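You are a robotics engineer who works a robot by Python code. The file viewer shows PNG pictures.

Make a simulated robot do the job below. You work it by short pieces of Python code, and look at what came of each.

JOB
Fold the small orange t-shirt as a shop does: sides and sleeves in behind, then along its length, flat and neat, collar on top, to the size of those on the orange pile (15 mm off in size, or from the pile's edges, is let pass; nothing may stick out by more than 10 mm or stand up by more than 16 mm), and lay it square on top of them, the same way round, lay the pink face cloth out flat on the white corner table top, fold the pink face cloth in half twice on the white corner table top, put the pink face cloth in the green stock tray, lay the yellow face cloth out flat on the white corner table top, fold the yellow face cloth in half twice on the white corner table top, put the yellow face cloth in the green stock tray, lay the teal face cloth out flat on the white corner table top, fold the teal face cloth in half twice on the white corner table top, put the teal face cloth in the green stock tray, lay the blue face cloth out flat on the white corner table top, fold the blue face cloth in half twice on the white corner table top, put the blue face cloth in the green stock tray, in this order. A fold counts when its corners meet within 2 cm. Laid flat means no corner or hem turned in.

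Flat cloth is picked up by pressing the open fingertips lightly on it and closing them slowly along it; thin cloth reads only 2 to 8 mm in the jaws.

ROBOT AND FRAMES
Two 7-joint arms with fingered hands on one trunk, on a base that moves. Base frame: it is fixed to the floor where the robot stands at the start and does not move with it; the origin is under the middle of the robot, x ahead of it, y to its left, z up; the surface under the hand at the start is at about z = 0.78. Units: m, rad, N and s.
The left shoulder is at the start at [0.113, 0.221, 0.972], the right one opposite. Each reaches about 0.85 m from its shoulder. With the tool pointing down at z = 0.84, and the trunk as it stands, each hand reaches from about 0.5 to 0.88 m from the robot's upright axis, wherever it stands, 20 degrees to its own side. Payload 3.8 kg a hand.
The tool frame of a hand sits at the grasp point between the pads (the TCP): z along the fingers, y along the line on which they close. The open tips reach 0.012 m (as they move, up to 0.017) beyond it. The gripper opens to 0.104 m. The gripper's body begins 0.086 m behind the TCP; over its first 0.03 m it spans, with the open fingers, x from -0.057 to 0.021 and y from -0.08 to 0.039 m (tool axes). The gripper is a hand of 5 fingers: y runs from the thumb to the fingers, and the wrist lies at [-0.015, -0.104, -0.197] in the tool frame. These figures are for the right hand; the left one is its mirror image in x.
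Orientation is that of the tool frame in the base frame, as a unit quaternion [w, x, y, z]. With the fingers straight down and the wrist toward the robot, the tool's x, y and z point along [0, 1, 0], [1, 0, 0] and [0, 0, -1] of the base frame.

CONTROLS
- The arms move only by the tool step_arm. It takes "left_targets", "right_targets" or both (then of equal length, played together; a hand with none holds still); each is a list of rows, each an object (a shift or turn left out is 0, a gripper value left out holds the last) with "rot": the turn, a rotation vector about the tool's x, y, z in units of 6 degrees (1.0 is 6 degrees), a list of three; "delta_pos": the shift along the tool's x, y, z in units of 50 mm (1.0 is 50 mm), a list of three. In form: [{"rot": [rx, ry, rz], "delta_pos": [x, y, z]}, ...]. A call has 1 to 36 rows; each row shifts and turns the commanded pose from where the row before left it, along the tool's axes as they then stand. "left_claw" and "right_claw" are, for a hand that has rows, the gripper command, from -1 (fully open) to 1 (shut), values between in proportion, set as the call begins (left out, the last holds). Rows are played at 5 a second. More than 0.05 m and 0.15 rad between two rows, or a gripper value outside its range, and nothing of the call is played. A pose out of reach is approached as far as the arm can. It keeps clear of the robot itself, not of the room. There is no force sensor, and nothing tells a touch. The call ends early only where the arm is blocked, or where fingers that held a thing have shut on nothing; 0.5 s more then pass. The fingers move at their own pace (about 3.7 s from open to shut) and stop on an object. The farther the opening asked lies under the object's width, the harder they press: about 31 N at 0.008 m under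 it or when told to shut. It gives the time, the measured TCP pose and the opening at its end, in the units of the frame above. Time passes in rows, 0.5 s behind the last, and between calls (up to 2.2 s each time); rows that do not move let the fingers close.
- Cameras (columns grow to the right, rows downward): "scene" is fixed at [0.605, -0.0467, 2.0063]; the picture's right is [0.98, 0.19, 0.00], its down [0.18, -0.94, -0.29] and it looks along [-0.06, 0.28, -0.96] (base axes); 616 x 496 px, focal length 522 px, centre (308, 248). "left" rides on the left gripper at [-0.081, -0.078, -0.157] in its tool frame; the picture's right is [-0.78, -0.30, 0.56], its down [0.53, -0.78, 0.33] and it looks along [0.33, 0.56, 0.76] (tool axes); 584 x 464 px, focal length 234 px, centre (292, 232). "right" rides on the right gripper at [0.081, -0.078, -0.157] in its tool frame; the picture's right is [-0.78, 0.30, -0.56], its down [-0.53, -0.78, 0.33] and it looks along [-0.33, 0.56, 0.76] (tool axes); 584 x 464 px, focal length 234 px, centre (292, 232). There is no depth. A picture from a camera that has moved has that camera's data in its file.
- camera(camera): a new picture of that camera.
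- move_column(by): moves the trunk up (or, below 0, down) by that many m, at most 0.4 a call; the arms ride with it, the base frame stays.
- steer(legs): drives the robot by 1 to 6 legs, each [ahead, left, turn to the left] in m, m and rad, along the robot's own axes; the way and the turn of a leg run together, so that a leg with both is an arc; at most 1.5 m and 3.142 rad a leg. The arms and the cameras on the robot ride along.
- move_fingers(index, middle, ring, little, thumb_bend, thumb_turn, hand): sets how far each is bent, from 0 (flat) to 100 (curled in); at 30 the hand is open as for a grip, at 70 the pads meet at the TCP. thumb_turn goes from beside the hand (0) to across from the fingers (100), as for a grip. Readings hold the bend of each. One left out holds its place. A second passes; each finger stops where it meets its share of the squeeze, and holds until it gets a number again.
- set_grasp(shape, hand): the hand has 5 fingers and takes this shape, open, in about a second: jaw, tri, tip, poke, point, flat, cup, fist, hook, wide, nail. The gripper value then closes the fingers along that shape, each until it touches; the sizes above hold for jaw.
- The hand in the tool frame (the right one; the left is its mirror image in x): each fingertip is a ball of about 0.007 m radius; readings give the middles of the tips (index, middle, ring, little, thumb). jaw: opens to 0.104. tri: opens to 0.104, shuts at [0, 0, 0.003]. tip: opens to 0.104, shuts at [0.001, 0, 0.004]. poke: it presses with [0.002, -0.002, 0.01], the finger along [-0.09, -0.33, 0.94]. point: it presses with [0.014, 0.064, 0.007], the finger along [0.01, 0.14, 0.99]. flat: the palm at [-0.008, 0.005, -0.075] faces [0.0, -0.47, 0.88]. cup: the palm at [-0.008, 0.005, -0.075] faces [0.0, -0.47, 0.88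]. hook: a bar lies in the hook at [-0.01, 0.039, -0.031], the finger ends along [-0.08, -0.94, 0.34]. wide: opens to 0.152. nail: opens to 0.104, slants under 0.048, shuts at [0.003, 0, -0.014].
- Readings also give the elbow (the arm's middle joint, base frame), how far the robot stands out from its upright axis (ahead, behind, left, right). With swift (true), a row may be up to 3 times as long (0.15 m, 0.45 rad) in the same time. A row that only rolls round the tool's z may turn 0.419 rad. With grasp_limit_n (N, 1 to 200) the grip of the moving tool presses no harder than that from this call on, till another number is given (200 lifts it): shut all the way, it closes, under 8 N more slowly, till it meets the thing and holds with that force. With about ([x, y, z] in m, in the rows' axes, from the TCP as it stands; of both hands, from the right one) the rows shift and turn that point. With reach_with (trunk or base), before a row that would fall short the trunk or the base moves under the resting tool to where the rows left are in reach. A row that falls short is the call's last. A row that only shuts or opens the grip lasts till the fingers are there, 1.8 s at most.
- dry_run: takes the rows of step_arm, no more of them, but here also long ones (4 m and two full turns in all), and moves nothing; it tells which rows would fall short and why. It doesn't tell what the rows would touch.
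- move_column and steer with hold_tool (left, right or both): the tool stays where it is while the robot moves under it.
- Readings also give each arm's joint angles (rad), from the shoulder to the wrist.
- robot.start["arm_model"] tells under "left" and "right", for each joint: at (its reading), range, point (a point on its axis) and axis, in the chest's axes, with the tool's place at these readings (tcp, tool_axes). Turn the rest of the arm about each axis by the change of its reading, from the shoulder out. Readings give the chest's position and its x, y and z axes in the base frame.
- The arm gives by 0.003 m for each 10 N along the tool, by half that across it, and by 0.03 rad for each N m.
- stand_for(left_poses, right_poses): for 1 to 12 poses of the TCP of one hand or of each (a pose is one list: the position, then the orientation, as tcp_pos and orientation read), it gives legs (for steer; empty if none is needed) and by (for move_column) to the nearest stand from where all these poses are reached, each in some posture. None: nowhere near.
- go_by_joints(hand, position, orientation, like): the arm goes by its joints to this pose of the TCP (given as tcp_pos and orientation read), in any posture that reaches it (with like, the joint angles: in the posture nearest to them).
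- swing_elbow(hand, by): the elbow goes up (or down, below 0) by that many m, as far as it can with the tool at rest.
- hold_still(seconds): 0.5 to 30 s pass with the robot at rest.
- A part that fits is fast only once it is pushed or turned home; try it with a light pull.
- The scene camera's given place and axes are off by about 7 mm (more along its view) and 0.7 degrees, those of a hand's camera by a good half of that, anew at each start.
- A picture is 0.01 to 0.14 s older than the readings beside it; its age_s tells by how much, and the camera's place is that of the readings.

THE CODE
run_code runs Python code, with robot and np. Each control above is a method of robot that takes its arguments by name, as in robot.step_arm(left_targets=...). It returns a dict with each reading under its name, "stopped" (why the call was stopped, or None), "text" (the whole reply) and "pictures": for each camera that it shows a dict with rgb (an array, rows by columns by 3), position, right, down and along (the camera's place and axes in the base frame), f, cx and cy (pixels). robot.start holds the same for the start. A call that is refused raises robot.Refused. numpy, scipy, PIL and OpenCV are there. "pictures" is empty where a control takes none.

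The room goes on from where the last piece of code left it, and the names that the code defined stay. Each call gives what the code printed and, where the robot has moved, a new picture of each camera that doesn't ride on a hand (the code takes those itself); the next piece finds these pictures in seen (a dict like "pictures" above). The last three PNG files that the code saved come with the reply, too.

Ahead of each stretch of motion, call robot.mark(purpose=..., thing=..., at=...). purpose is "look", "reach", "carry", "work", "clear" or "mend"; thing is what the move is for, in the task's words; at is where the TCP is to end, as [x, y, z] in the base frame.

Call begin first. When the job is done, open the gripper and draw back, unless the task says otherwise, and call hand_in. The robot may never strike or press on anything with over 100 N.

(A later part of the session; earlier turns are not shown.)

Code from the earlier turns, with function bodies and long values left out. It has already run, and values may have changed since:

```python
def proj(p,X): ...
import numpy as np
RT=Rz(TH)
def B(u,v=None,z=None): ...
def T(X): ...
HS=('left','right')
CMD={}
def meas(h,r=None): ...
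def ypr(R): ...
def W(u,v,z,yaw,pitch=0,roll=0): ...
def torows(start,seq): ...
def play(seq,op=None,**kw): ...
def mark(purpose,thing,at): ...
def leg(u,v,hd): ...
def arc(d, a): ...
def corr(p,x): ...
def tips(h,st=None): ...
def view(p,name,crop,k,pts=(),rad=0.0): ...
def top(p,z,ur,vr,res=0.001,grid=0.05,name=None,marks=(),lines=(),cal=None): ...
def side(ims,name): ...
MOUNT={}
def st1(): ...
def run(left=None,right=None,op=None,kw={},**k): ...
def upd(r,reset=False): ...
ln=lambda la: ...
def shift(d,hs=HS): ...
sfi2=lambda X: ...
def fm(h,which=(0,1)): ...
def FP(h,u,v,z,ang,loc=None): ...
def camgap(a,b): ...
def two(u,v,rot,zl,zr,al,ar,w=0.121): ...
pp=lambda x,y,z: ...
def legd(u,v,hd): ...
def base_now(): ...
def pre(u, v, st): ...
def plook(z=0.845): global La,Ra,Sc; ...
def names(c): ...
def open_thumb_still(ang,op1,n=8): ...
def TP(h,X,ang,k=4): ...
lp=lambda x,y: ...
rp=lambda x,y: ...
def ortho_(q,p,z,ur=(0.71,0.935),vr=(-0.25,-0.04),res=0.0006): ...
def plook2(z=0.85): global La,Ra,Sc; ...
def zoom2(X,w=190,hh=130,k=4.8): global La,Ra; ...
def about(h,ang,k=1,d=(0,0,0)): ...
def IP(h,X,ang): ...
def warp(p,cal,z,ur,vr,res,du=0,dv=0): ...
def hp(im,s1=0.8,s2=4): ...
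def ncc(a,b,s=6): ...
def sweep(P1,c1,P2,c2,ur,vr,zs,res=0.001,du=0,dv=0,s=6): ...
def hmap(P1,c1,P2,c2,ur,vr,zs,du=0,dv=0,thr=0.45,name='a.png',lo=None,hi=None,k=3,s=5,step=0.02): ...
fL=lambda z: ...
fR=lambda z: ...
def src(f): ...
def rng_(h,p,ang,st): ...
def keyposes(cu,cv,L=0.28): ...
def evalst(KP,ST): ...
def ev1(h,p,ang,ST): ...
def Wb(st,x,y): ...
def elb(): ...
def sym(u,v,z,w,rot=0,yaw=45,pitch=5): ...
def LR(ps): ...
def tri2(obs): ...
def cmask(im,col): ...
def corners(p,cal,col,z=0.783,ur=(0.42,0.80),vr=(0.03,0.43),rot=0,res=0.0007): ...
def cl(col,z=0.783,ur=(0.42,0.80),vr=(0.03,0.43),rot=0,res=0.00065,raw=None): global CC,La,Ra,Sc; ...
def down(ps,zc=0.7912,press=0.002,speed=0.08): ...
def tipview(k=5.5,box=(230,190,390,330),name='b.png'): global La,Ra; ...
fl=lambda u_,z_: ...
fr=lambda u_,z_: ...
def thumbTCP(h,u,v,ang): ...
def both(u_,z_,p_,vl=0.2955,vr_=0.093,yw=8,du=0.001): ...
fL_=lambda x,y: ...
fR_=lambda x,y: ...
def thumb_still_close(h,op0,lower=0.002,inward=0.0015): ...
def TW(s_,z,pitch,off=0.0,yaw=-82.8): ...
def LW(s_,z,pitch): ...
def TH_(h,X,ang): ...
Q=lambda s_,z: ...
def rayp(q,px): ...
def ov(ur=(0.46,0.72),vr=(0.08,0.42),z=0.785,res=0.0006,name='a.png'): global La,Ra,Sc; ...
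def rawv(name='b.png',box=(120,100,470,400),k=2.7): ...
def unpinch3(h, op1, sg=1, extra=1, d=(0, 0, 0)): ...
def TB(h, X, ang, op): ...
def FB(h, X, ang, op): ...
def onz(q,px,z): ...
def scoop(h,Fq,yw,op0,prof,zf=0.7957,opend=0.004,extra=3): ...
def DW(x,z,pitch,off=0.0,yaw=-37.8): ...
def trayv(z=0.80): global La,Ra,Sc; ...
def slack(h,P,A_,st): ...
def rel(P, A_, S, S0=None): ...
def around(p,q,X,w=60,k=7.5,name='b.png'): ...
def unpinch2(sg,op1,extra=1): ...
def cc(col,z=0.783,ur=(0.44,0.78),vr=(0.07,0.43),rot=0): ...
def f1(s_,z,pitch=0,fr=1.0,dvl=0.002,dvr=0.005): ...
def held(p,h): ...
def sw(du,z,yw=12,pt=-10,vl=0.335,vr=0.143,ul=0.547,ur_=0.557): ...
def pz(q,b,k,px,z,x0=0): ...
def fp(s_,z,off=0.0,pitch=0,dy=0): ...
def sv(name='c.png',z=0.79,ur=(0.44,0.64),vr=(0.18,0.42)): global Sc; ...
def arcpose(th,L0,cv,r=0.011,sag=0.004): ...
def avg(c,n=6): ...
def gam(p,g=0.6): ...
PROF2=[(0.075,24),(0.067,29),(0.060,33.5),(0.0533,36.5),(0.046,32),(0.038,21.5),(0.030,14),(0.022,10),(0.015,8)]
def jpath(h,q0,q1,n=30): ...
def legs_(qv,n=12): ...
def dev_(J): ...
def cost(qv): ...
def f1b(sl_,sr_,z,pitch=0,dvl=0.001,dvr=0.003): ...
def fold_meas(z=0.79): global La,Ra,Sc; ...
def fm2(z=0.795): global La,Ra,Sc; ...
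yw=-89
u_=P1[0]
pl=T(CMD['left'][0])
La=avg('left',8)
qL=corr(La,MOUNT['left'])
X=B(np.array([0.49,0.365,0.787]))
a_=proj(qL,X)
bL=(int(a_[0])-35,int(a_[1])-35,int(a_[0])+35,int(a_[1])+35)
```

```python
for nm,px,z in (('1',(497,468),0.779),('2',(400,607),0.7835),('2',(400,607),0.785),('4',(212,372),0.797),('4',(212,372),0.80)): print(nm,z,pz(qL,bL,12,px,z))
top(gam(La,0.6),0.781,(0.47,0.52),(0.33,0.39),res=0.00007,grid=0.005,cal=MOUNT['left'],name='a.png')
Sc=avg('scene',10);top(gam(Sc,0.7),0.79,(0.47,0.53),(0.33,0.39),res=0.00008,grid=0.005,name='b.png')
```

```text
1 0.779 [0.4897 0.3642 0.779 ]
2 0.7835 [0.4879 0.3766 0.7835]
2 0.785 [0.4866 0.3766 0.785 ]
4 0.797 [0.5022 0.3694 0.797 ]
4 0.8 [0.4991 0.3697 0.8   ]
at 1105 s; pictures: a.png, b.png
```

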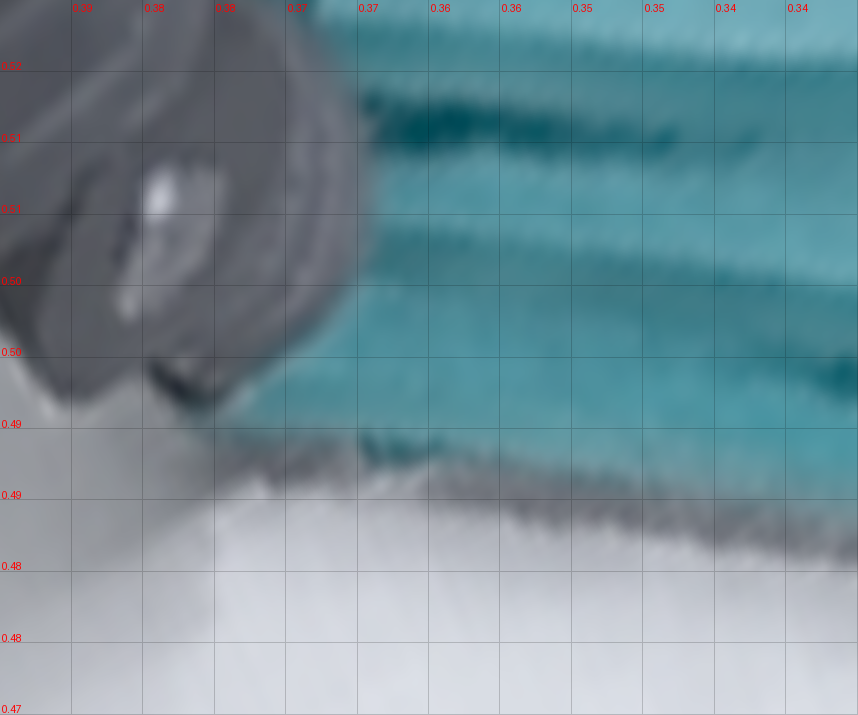

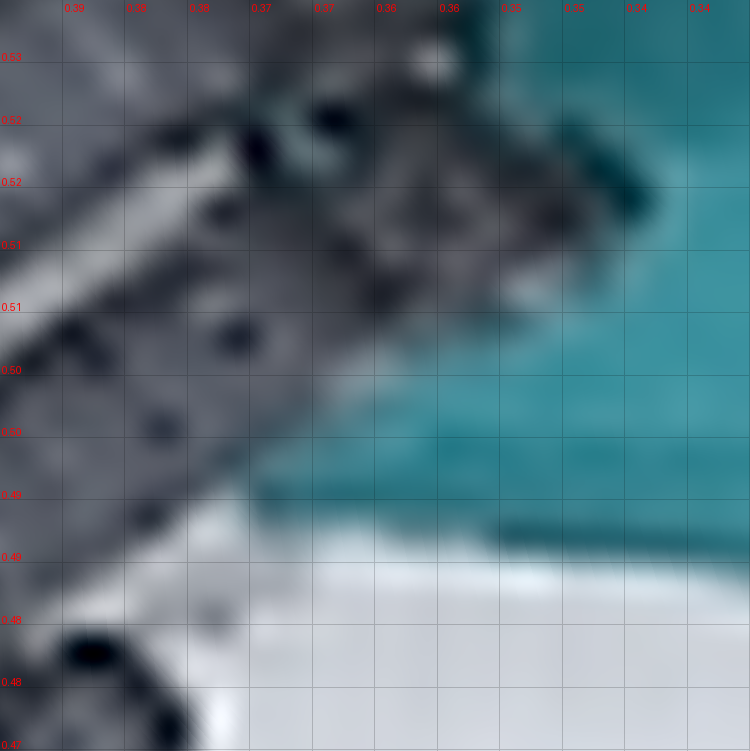

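```python
a0=(-45,-1,0);F0_=(0.527,0.338);zf=0.7948
run(left=[FB('left',(F0_[0]-0.001,F0_[1]-0.001,0.822),(-44,6,0),0.05),FB('left',(*F0_,0.808),a0,0.05),FB('left',(*F0_,zf),a0,0.05)],speed=0.06);st1();elb()
mark('carry','teal face cloth',FB('left',(0.336,0.23,0.796),(-22,0,0),0.05))
run(left=[FB('left',(0.516,0.322,zf),(-37,-1,0),0.05),FB('left',(0.505,0.298,zf),(-28,-1,0),0.05),FB('left',(0.496,0.275,zf),(-21,-1,0),0.05)],speed=0.05);st1();elb()
ov(ur=(0.40,0.66),vr=(0.14,0.40),z=0.795,res=0.0005);rawv()
```

```text
l cz 0.7997 err [-0.1 -0.   1.1] op 0.0493 tipz [0.7963 0.7967 0.7989] b [51.0, 51.0, 51.0, 51.0, 50.0, 100.0] | r cz 0.9600 err [ 0.4  0.  -0.2] op 0.0409 tipz [0.9606 0.9598 0.953 ] b [54.0, 54.0, 54.0, 55.0, 54.0, 100.0]
l elbow [0.156 0.595 1.057] r elbow [ 0.189 -0.391  1.144]
l cz 0.7997 err [ 0.4 -0.1  1.4] op 0.0498 tipz [0.7966 0.7971 0.7992] b [51.0, 51.0, 51.0, 51.0, 50.0, 100.0] | r cz 0.9600 err [ 0.5  0.2 -0.2] op 0.0409 tipz [0.9606 0.9598 0.953 ] b [54.0, 54.0, 54.0, 55.0, 54.0, 100.0]
l elbow [0.148 0.572 1.009] r elbow [ 0.189 -0.391  1.144]
at 1109 s; pictures: scene, a.png, b.png
```

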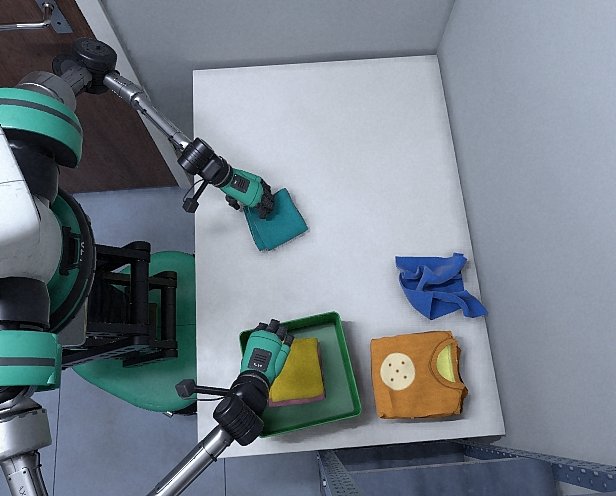

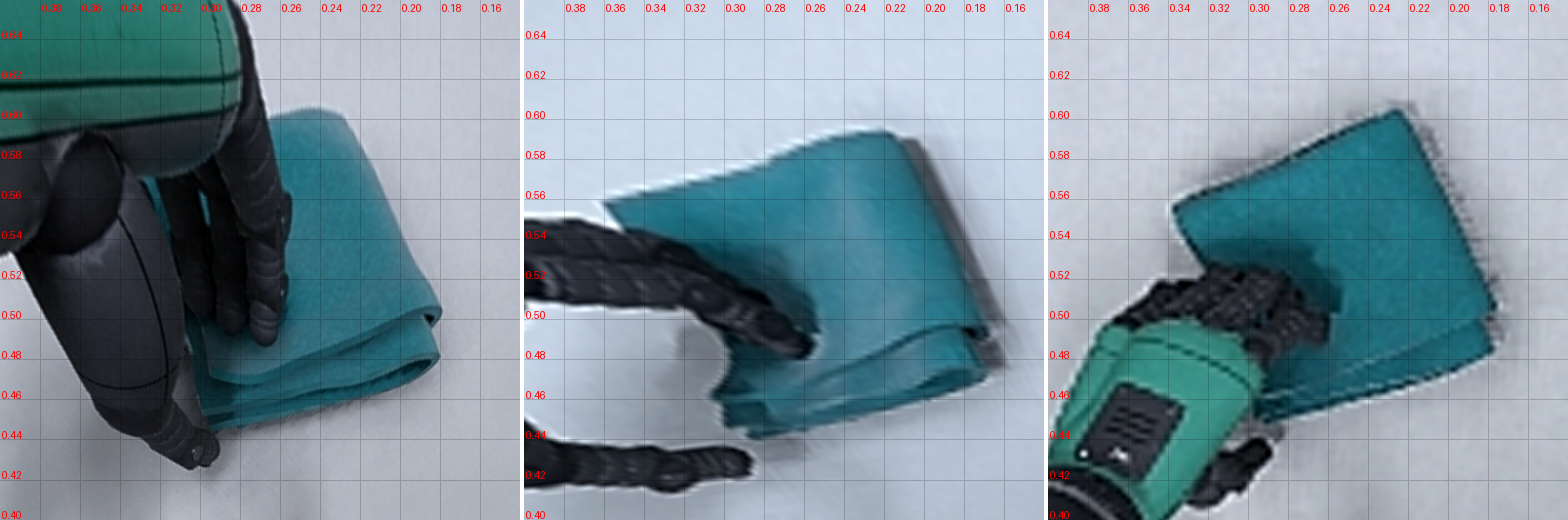

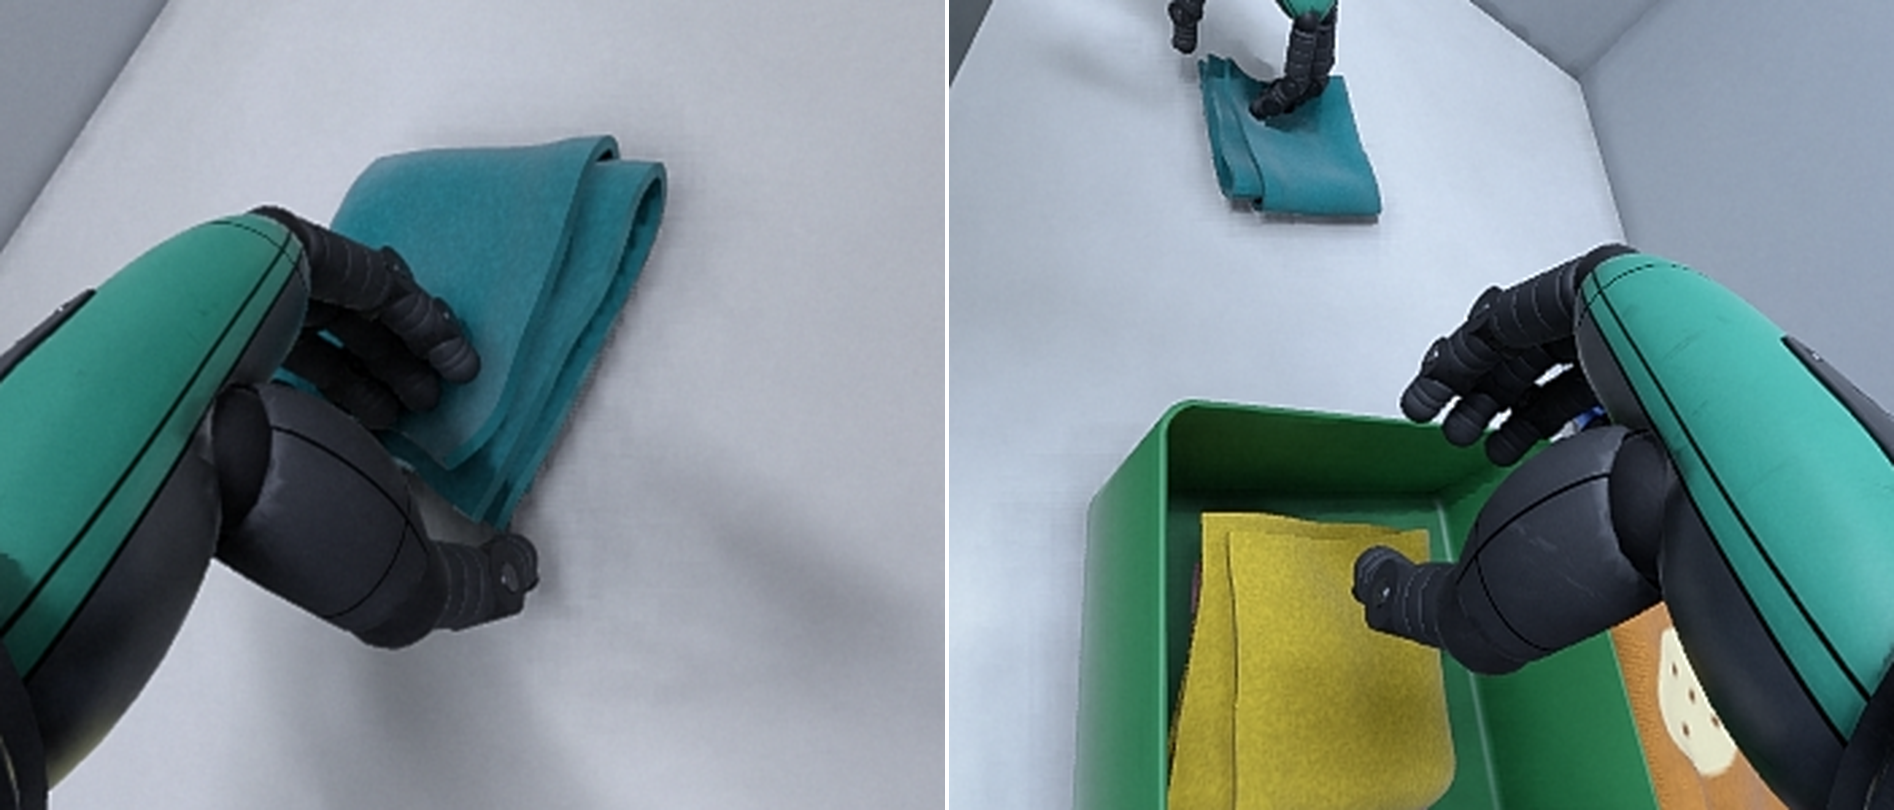

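```python
La=avg('left',6);Ra=avg('right',6)
side([view(gam(La,0.5),'b.png',(250,230,340,320),10),view(gam(Ra,0.6),'b.png',(198,110,248,160),18)],'b.png')
```

```text
at 1109 s; pictures: b.png
```

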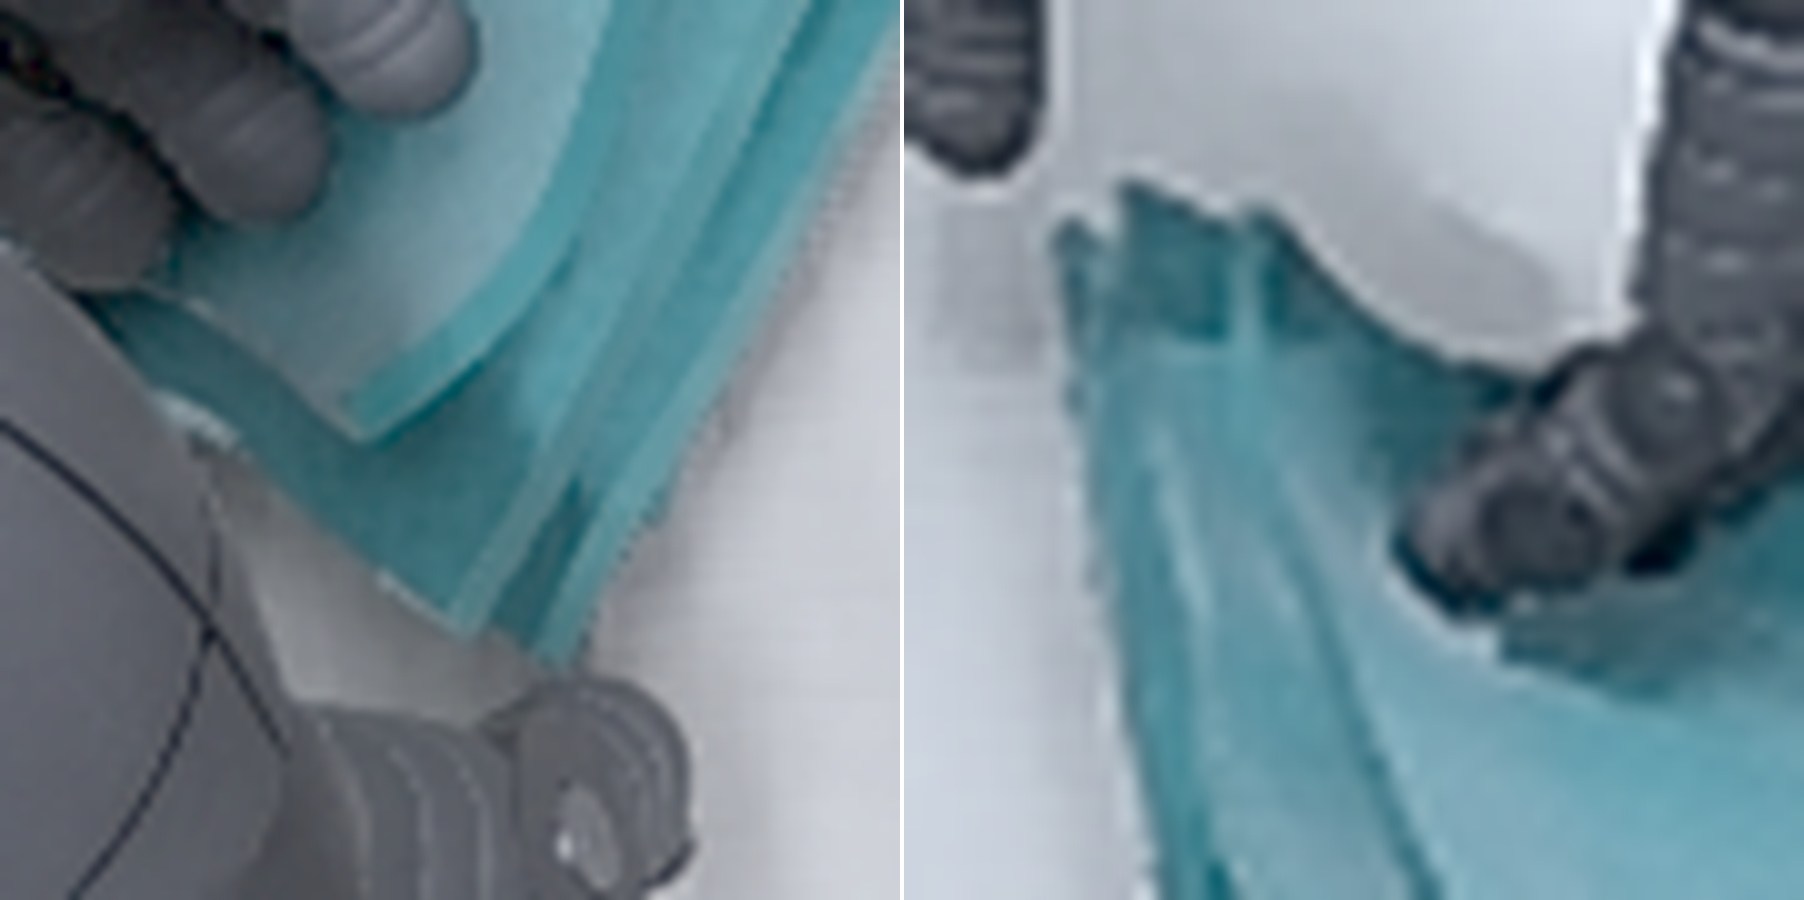

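```python
qL=corr(La,MOUNT['left']);qR=corr(Ra,MOUNT['right'])
fL_2=lambda x,y:(250+x/10,230+y/10);fR_2=lambda x,y:(198+(x-904)/18,110+y/18)
for nm,a_,b_ in [('4',(345,405),(1245,205)),('3',(448,612),(1122,185)),('2',(535,648),(1060,222))]:
    print(nm,tri2([(qL,*fL_2(*a_)),(qR,*fR_2(*b_))]).round(4),[onz(qL,fL_2(*a_),z).round(4).tolist() for z in (0.79,0.80)])
print('1',onz(qL,fL_2(655,520),0.779))
```

```text
4 [0.459  0.2859 0.8121] [[0.4793, 0.2956, 0.79], [0.4724, 0.2922, 0.8]]
3 [0.4485 0.2951 0.7997] [[0.458, 0.3004, 0.79], [0.4524, 0.2967, 0.8]]
2 [0.4445 0.2942 0.7923] [[0.4497, 0.2966, 0.79], [0.4446, 0.2931, 0.8]]
1 [0.45432152 0.28471218 0.779     ]
at 1109 s; pictures: none, as the robot has not moved
```

```python
d,a=leg(-0.105,0.065,0);upd(robot.steer(legs=[arc(d,a)]),True);print(base_now());st1();elb()
ERR={h:np.zeros(3) for h in HS}
tp=tips('left')@RT;Fa=(tp[0]+tp[1])/2;print(Fa)
Fq=np.array([0.3335,Fa[1]]);yw=-20;yw0=ypr(CMD['left'][1])[0];print(yw0)
mark('reach','teal face cloth',FB('left',(Fq[0],Fq[1],0.7957),(yw,25,0),0.056))
rows=[]
for i in range(9):
    t=min(1,(i+1)/5);t2=np.clip((i+1-0.5)/8.5,0,1);t2=t2*t2*(3-2*t2);op=0.056
    X=Fa[:2]+(Fq-Fa[:2])*t
    rows.append(FB('left',(X[0],X[1],0.7957),(yw0+(yw-yw0)*t,-1+26*t2,0),op))
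play({'left':rows},{'left':0.056});st1();print(tips('left')@RT)
La=avg('left',4);Ra=avg('right',4)
side([view(gam(La,0.55),'b.png',(240,220,340,320),9),view(gam(Ra,0.6),'b.png',(185,100,250,165),13.8)],'b.png')
```

```text
(np.float64(-0.10705242943519921), np.float64(0.06414130768874059), np.float64(-0.030139531467771263))
l cz 0.8008 err [0. 0. 0.] op 0.0493 tipz [0.7963 0.7968 0.7989] b [51.0, 51.0, 51.0, 51.0, 50.0, 100.0] | r cz 0.9600 err [0. 0. 0.] op 0.0409 tipz [0.9608 0.96   0.9532] b [54.0, 54.0, 54.0, 55.0, 54.0, 100.0]
l elbow [-0.011  0.526  1.009] r elbow [ 0.026 -0.437  1.144]
[0.33594732 0.22841949 0.79656609]
-21.2
l cz 0.7848 err [-0.2  0.2  0.8] op 0.0555 tipz [0.7966 0.7971 0.7687] b [49.0, 48.0, 48.0, 48.0, 50.0, 100.0] | r cz 0.9600 err [-0.2 -0.   0.2] op 0.0409 tipz [0.961  0.9602 0.9534] b [54.0, 54.0, 54.0, 55.0, 54.0, 100.0]
[[0.3297298  0.22062198 0.79660448]
 [0.33472587 0.23689877 0.79712932]
 [0.34083997 0.25383537 0.79991129]
 [0.34317106 0.2674969  0.81238721]
 [0.2705052  0.24881717 0.76865848]]
at 1117 s; pictures: scene, b.png
```

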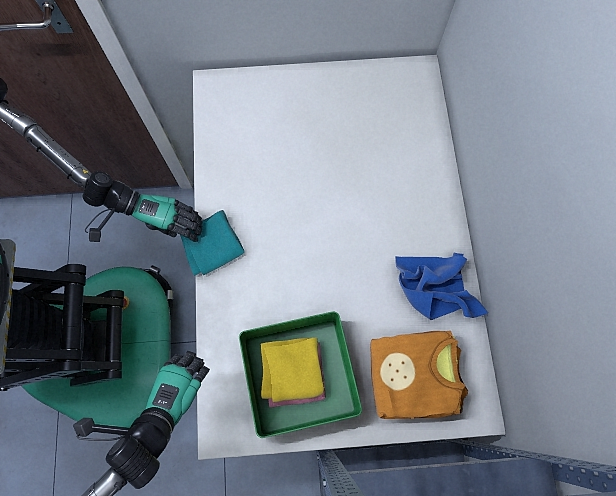

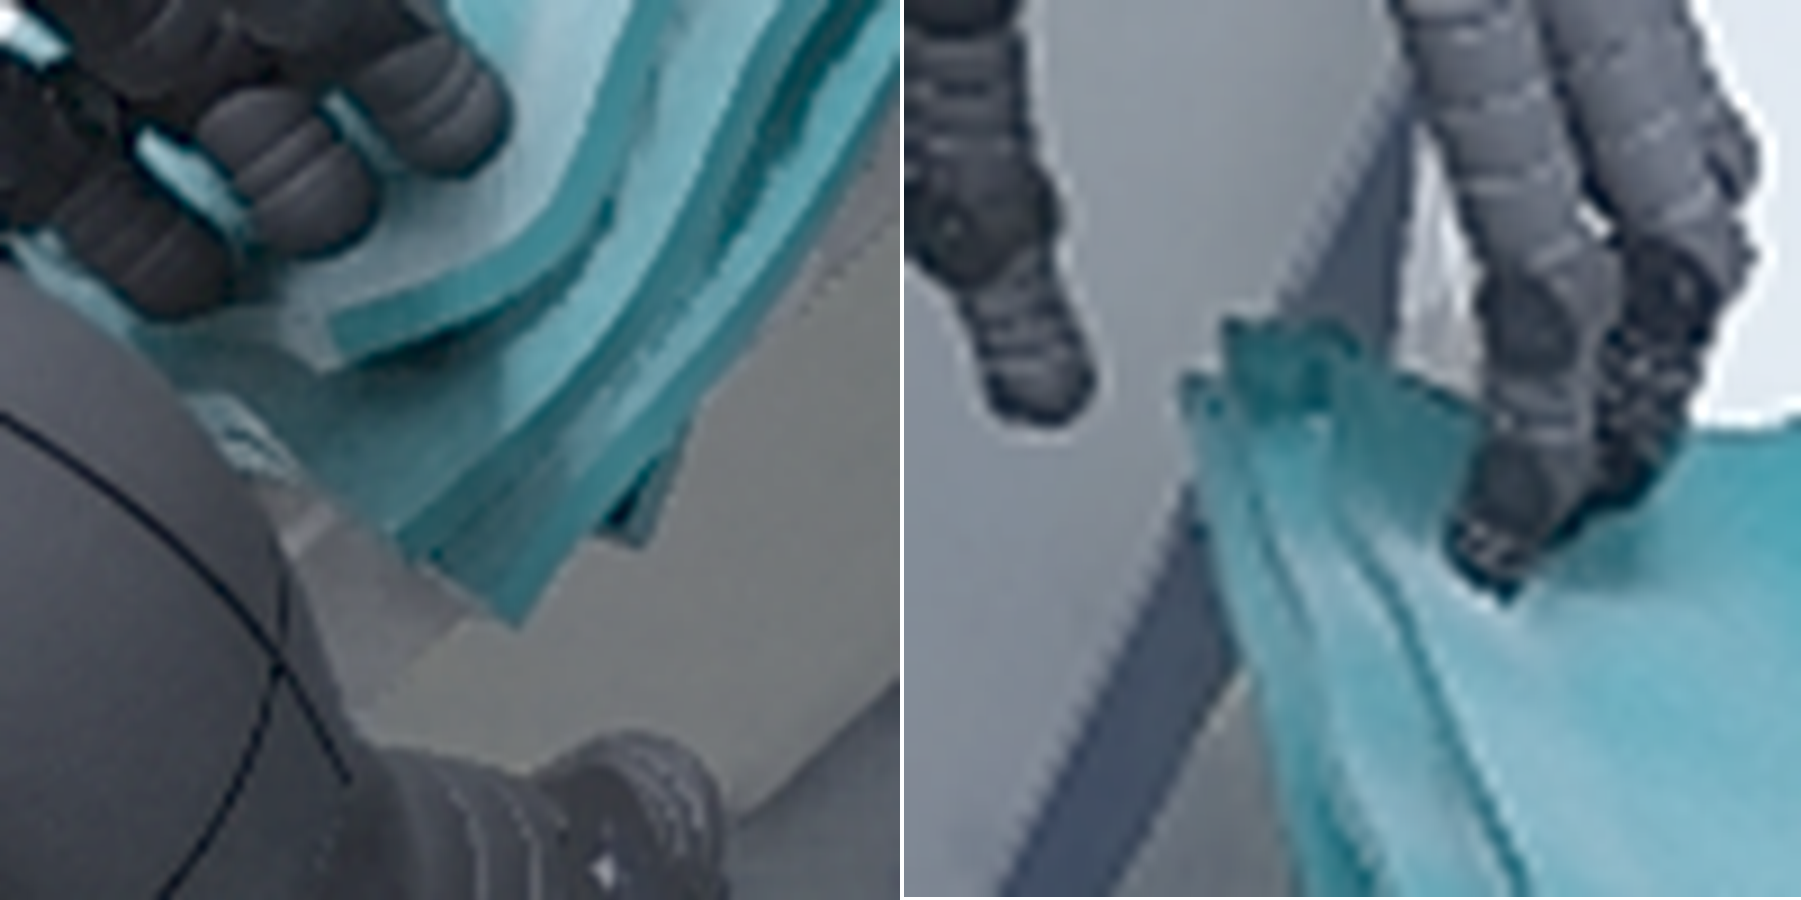

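```python
qL=corr(La,MOUNT['left']);qR=corr(Ra,MOUNT['right'])
fL_2=lambda x,y:(240+x/9,220+y/9);fR_2=lambda x,y:(185+(x-904)/13.8,100+y/13.8)
for nm,a_,b_ in [('4',(325,318),(1325,322)),('3',(395,535),(1228,320)),('2',(505,600),(1182,375))]:
    print(nm,tri2([(qL,*fL_2(*a_)),(qR,*fR_2(*b_))]).round(4))
for z in (0.770,0.774,0.779): print('1',onz(qL,fL_2(642,548),z).round(4),onz(qL,fL_2(590,535),z+0.003).round(4))
for s_,p_ in PROF2:
    p,Rm=FB('left',(Fq[0],Fq[1],0.7957),(yw,p_,0),s_-0.015);print(s_,T(p+Rm@np.array([0,-s_/2,0.0045])).round(4))
```

```text
4 [0.295  0.2372 0.8064]
3 [0.285  0.2453 0.793 ]
2 [0.2823 0.243  0.7825]
1 [0.2925 0.2343 0.77  ] [0.2952 0.237  0.773 ]
1 [0.2876 0.2335 0.774 ] [0.2901 0.2361 0.777 ]
1 [0.2814 0.2326 0.779 ] [0.2837 0.2351 0.782 ]
0.075 [0.2683 0.2495 0.7652]
0.067 [0.2776 0.2461 0.7632]
0.06 [0.2856 0.2432 0.7626]
0.0533 [0.2924 0.2407 0.764 ]
0.046 [0.296  0.2394 0.7713]
0.038 [0.2994 0.2382 0.7818]
0.03 [0.3053 0.236  0.7884]
0.022 [0.3123 0.2335 0.7919]
0.015 [0.3187 0.2312 0.7936]
at 1117 s; pictures: none, as the robot has not moved
```

```python
PROF4=[(0.071,25),(0.0654,29.5),(0.0598,33.5),(0.0542,37),(0.0486,39),(0.043,37.5),(0.0374,30),(0.0318,21.8),(0.0262,14),(0.0206,9.5),(0.015,8)]
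rr=[FB('left',(Fq[0],Fq[1],0.7957),(yw,p_,0),s_-0.015) for s_,p_ in PROF4[1:-1]]
t_=robot.dry_run(left_targets=torows(CMD['left'],rr))['text'];print(t_[:100])
if 'every row' in t_:
    scoop('left',Fq,yw,0.056,PROF4);st1();print(tips('left')@RT);elb()
    La=avg('left',3);Ra=avg('right',3)
    side([view(gam(La,0.55),'b.png',(230,180,370,310),6.3),view(gam(Ra,0.7),'b.png',(185,100,295,196),8)],'b.png')
```

```text
every row is in reach
left fingertips at the last pose, as now bent (base frame): [[0.284, 0.299, 0.
l cz 0.7986 err [-1.1  0.2  1.4] op 0.0 tipz [0.796  0.7962 0.7925] b [66.0, 70.0, 71.0, 72.0, 70.0, 100.0] | r cz 0.9600 err [-0.2 -0.   0.1] op 0.0409 tipz [0.9609 0.9601 0.9533] b [54.0, 54.0, 54.0, 55.0, 54.0, 100.0]
[[0.3251856  0.22216972 0.79598164]
 [0.33309516 0.23854775 0.79622441]
 [0.33211927 0.25582695 0.79935282]
 [0.33697275 0.27061238 0.81309018]
 [0.30990135 0.23417105 0.79249457]]
l elbow [-0.019  0.531  1.015] r elbow [ 0.026 -0.437  1.144]
at 1120 s; pictures: scene, b.png
```

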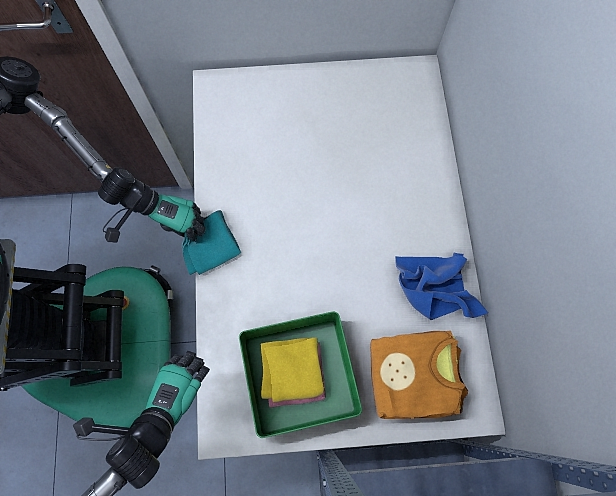

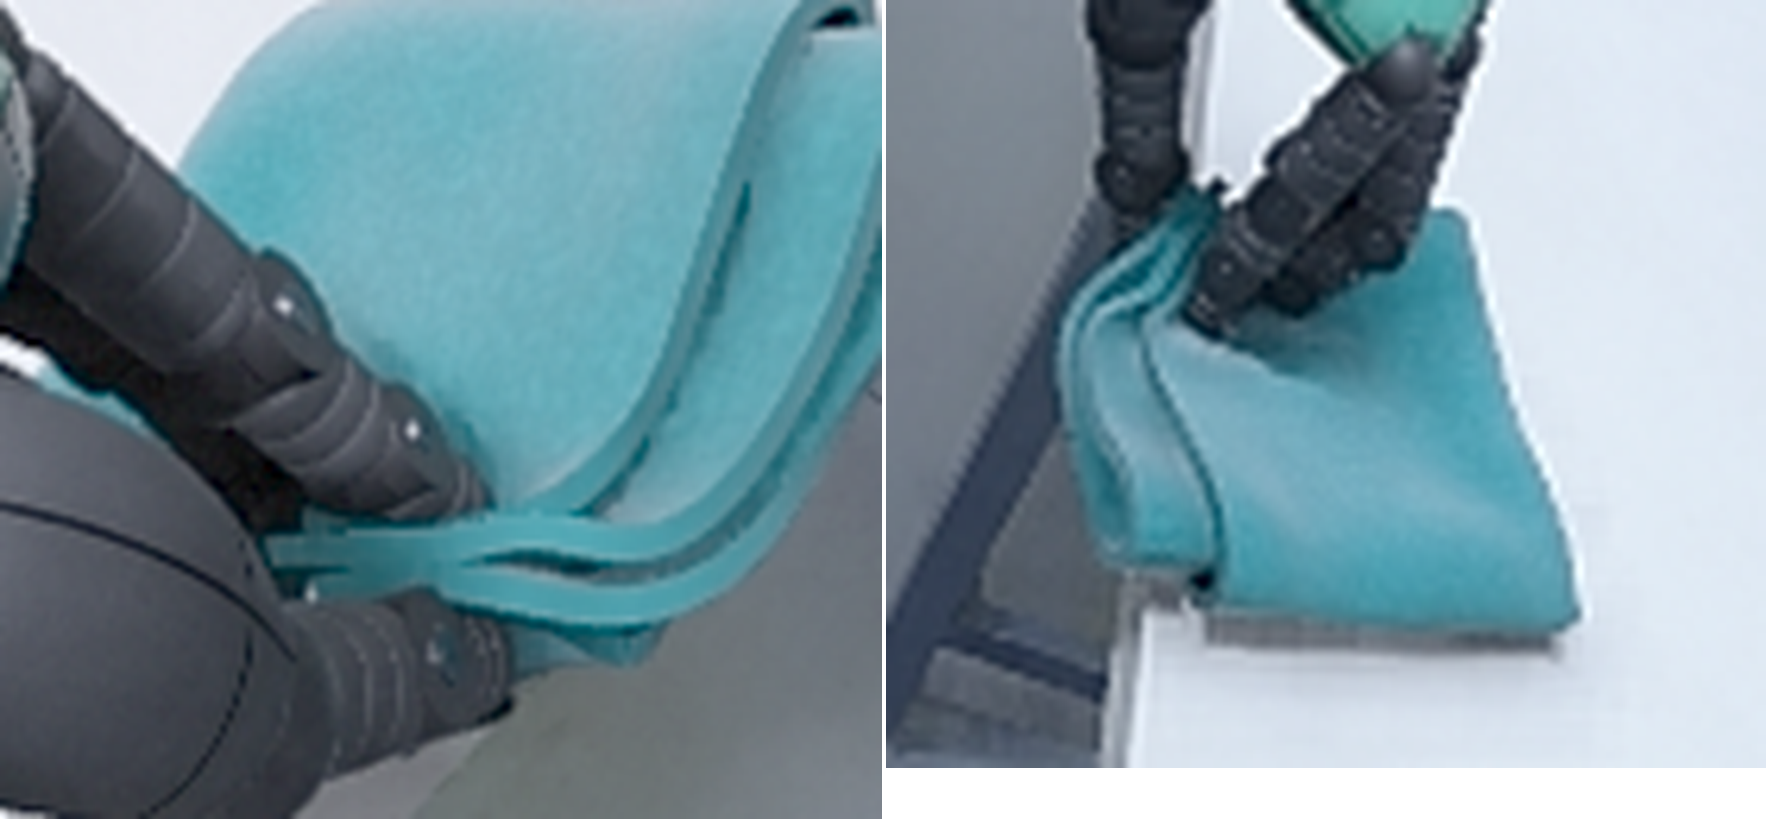

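```python
La=avg('left',10);Ra=avg('right',10)
def stretch(p,box,lo=2,hi=98):
    q=dict(p);a=p['rgb'].astype(float);c=a[box[1]:box[3],box[0]:box[2]];l,h=np.percentile(c,lo),np.percentile(c,hi);q['rgb']=(255*np.clip((a-l)/(h-l),0,1)**0.7).astype(np.uint8);return q
b1=(268,250,348,305);b2=(198,112,238,152)
side([view(stretch(La,b1),'b.png',b1,14),view(stretch(Ra,b2),'b.png',b2,19)],'b.png')
```

```text
at 1120 s; pictures: b.png
```

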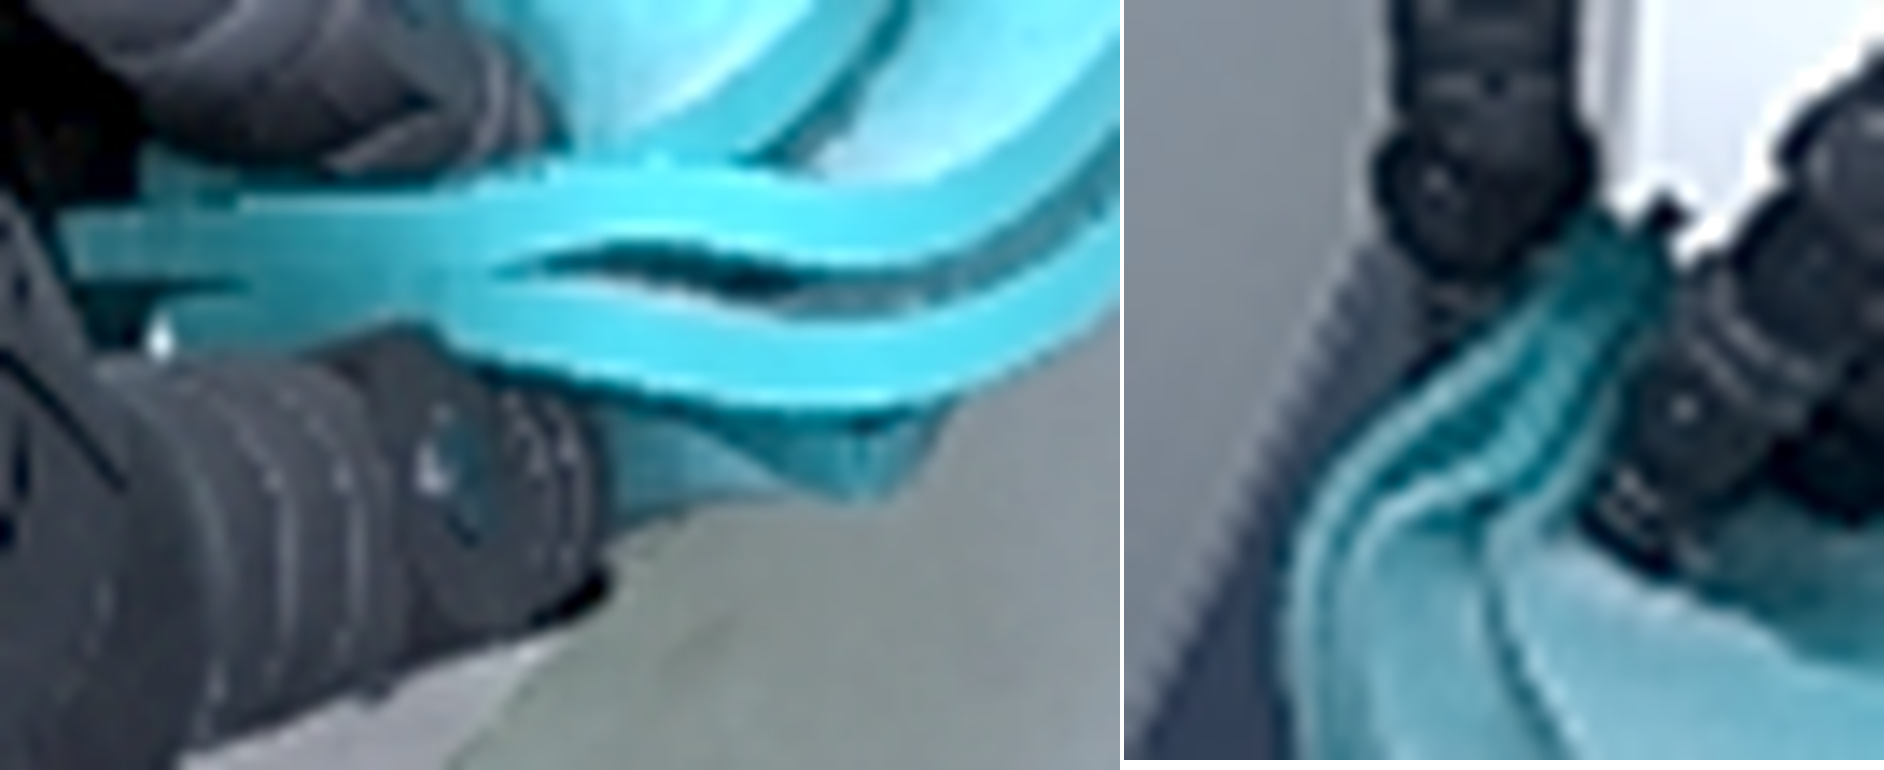

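```python
qL=corr(La,MOUNT['left']);qR=corr(Ra,MOUNT['right'])
f3=lambda x,y:(268+x/14,250+y/14)
for z in (0.775,0.78,0.785,0.79,0.80):
    print(z,onz(qL,f3(860,495),z).round(4),onz(qL,f3(950,405),z).round(4),onz(qL,f3(615,525),z).round(4),onz(qL,f3(700,420),z).round(4))
print(proj(qL,B(np.array([0.292,0.234,0.775]))),T(qL['position']))
b1=(285,215,400,315);b2=(195,112,250,185)
side([view(stretch(La,b1),'b.png',b1,8.5),view(stretch(Ra,b2),'b.png',b2,11.6)],'b.png')
```

```text
0.775 [0.303 0.221 0.775] [0.3026 0.2134 0.775 ] [0.3143 0.2337 0.775 ] [0.3148 0.2254 0.775 ]
0.78 [0.2998 0.2201 0.78  ] [0.2994 0.2128 0.78  ] [0.3107 0.2324 0.78  ] [0.3113 0.2244 0.78  ]
0.785 [0.2966 0.2192 0.785 ] [0.2962 0.2121 0.785 ] [0.3072 0.2312 0.785 ] [0.3077 0.2233 0.785 ]
0.79 [0.2934 0.2183 0.79  ] [0.293  0.2114 0.79  ] [0.3036 0.2299 0.79  ] [0.3042 0.2223 0.79  ]
0.8 [0.2869 0.2165 0.8   ] [0.2866 0.2101 0.8   ] [0.2965 0.2273 0.8   ] [0.297  0.2202 0.8   ]
[326.40890677 306.5140874 ] [0.19667704 0.19122976 0.94078755]
at 1120 s; pictures: b.png
```

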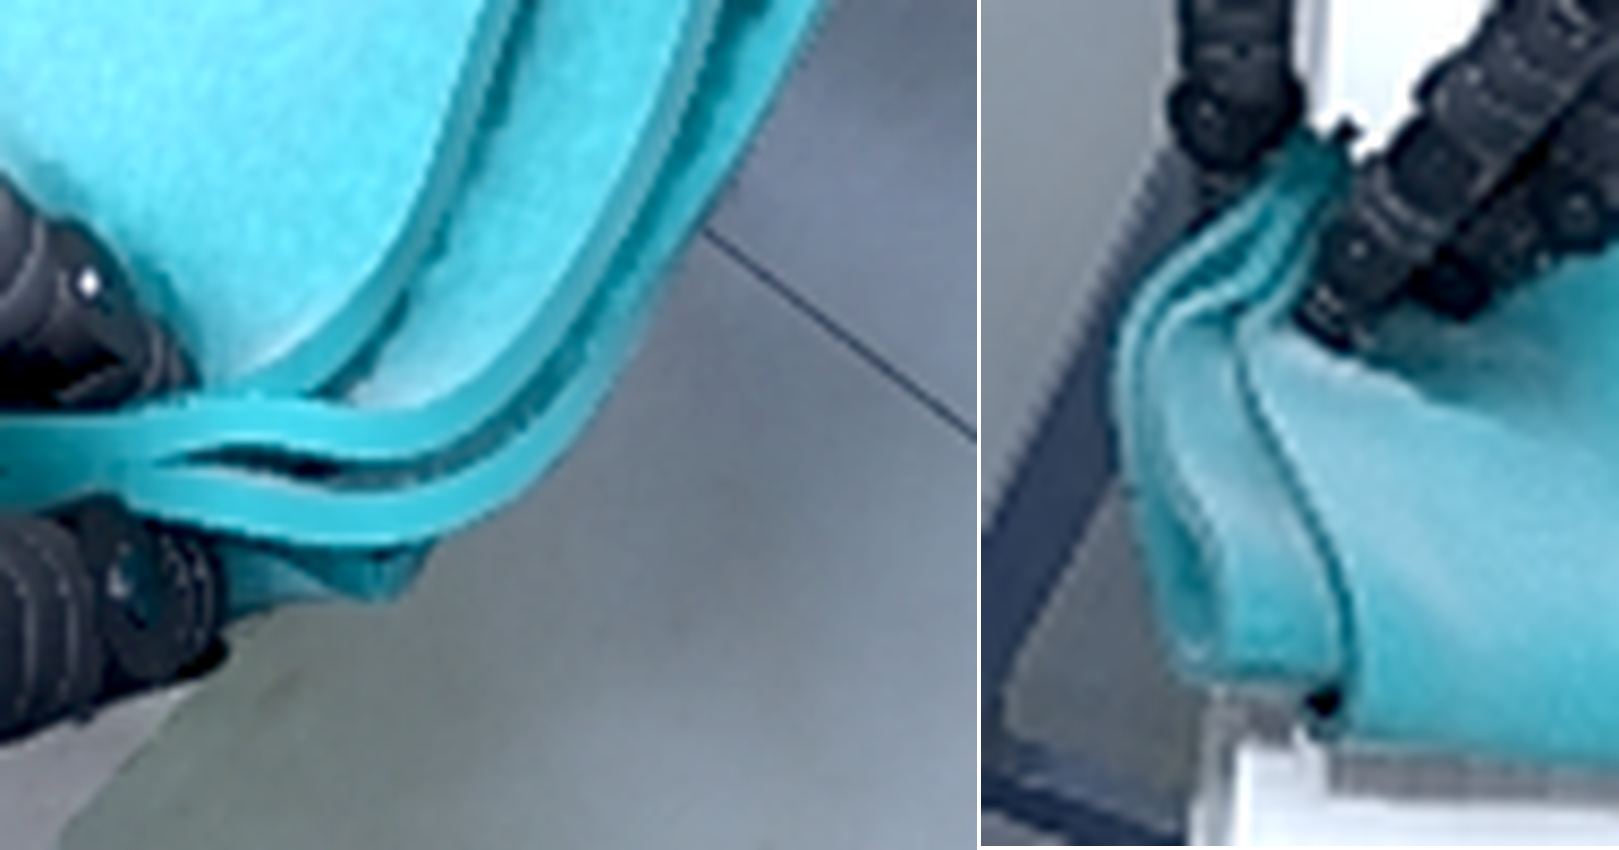

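```python
p0=T(CMD['left'][0]);dg=np.array([np.cos(np.radians(yw)),np.sin(np.radians(yw))])
way=[W(p0[0]+dg[0]*a_,p0[1]+dg[1]*a_,z_,yw,8,0) for a_,z_ in [(0.006,0.825),(0.03,0.865),(0.07,0.905),(0.10,0.935)]]
mark('carry','teal face cloth',way[-1])
run(left=[W(p0[0]+dg[0]*0.008,p0[1]+dg[1]*0.008,0.828,yw,8,0)],speed=0.05);st1()
La=avg('left',6);Ra=avg('right',6)
b1=(265,215,390,335);b2=(190,90,270,185)
side([view(stretch(La,b1),'b.png',b1,7.2),view(stretch(Ra,b2),'b.png',b2,9.1)],'b.png')
```

```text
l cz 0.8280 err [-0.6 -0.5  0.1] op 0.0 tipz [0.8237 0.8242 0.8208] b [67.0, 70.0, 72.0, 72.0, 70.0, 100.0] | r cz 0.9600 err [ 0.1 -0.   0.1] op 0.0409 tipz [0.9609 0.9601 0.9533] b [54.0, 54.0, 54.0, 55.0, 54.0, 100.0]
at 1121 s; pictures: scene, b.png
```

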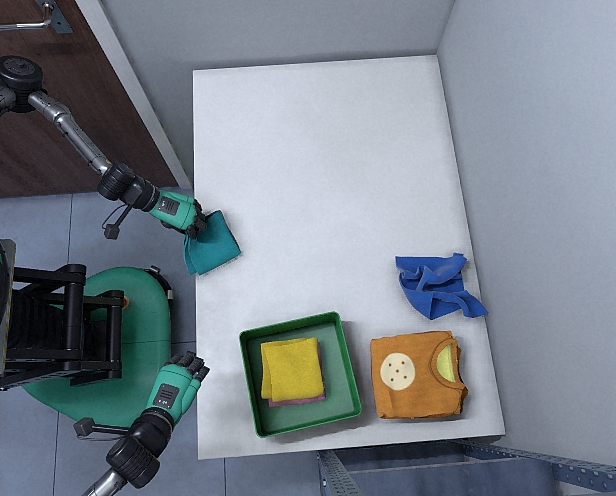

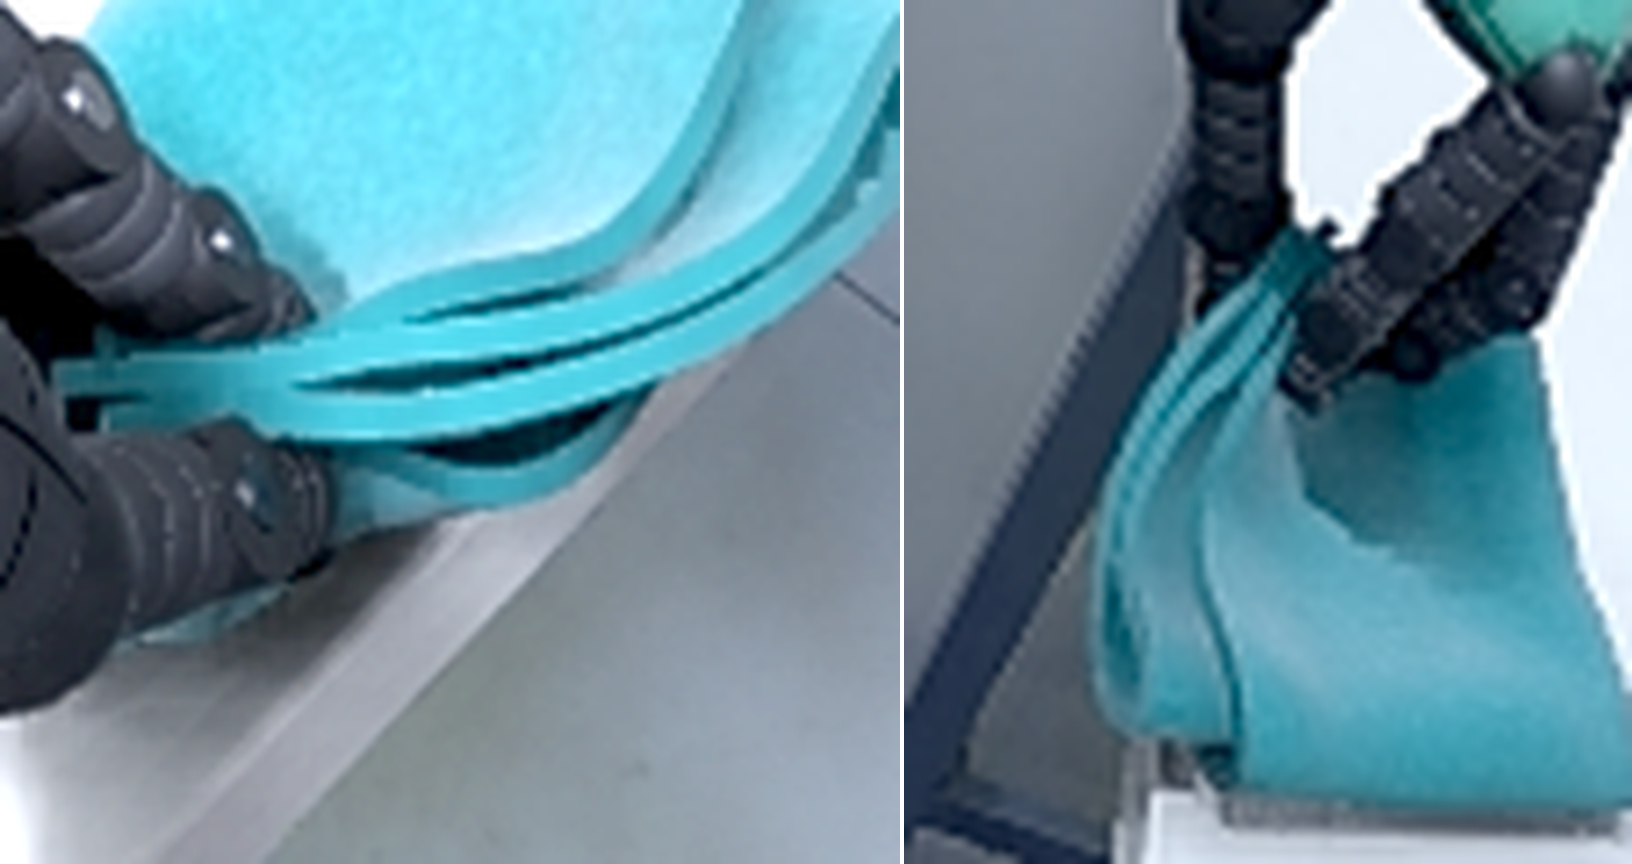

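```python
run(left=way[1:],speed=0.08);st1();elb()
La=avg('left',3);Ra=avg('right',3)
side([view(gam(La,0.55),'b.png',(240,190,420,370),4.8),view(gam(Ra,0.7),'b.png',(200,60,350,210),5.8)],'b.png')
```

```text
l cz 0.9350 err [-0.7  0.1 -0.2] op 0.0 tipz [0.9304 0.9309 0.9275] b [66.0, 70.0, 72.0, 72.0, 70.0, 100.0] | r cz 0.9600 err [0.1 0.1 0. ] op 0.0409 tipz [0.9608 0.96   0.9532] b [54.0, 54.0, 54.0, 55.0, 54.0, 100.0]
l elbow [0.085 0.481 1.006] r elbow [ 0.026 -0.437  1.144]
at 1125 s; pictures: scene, b.png
```

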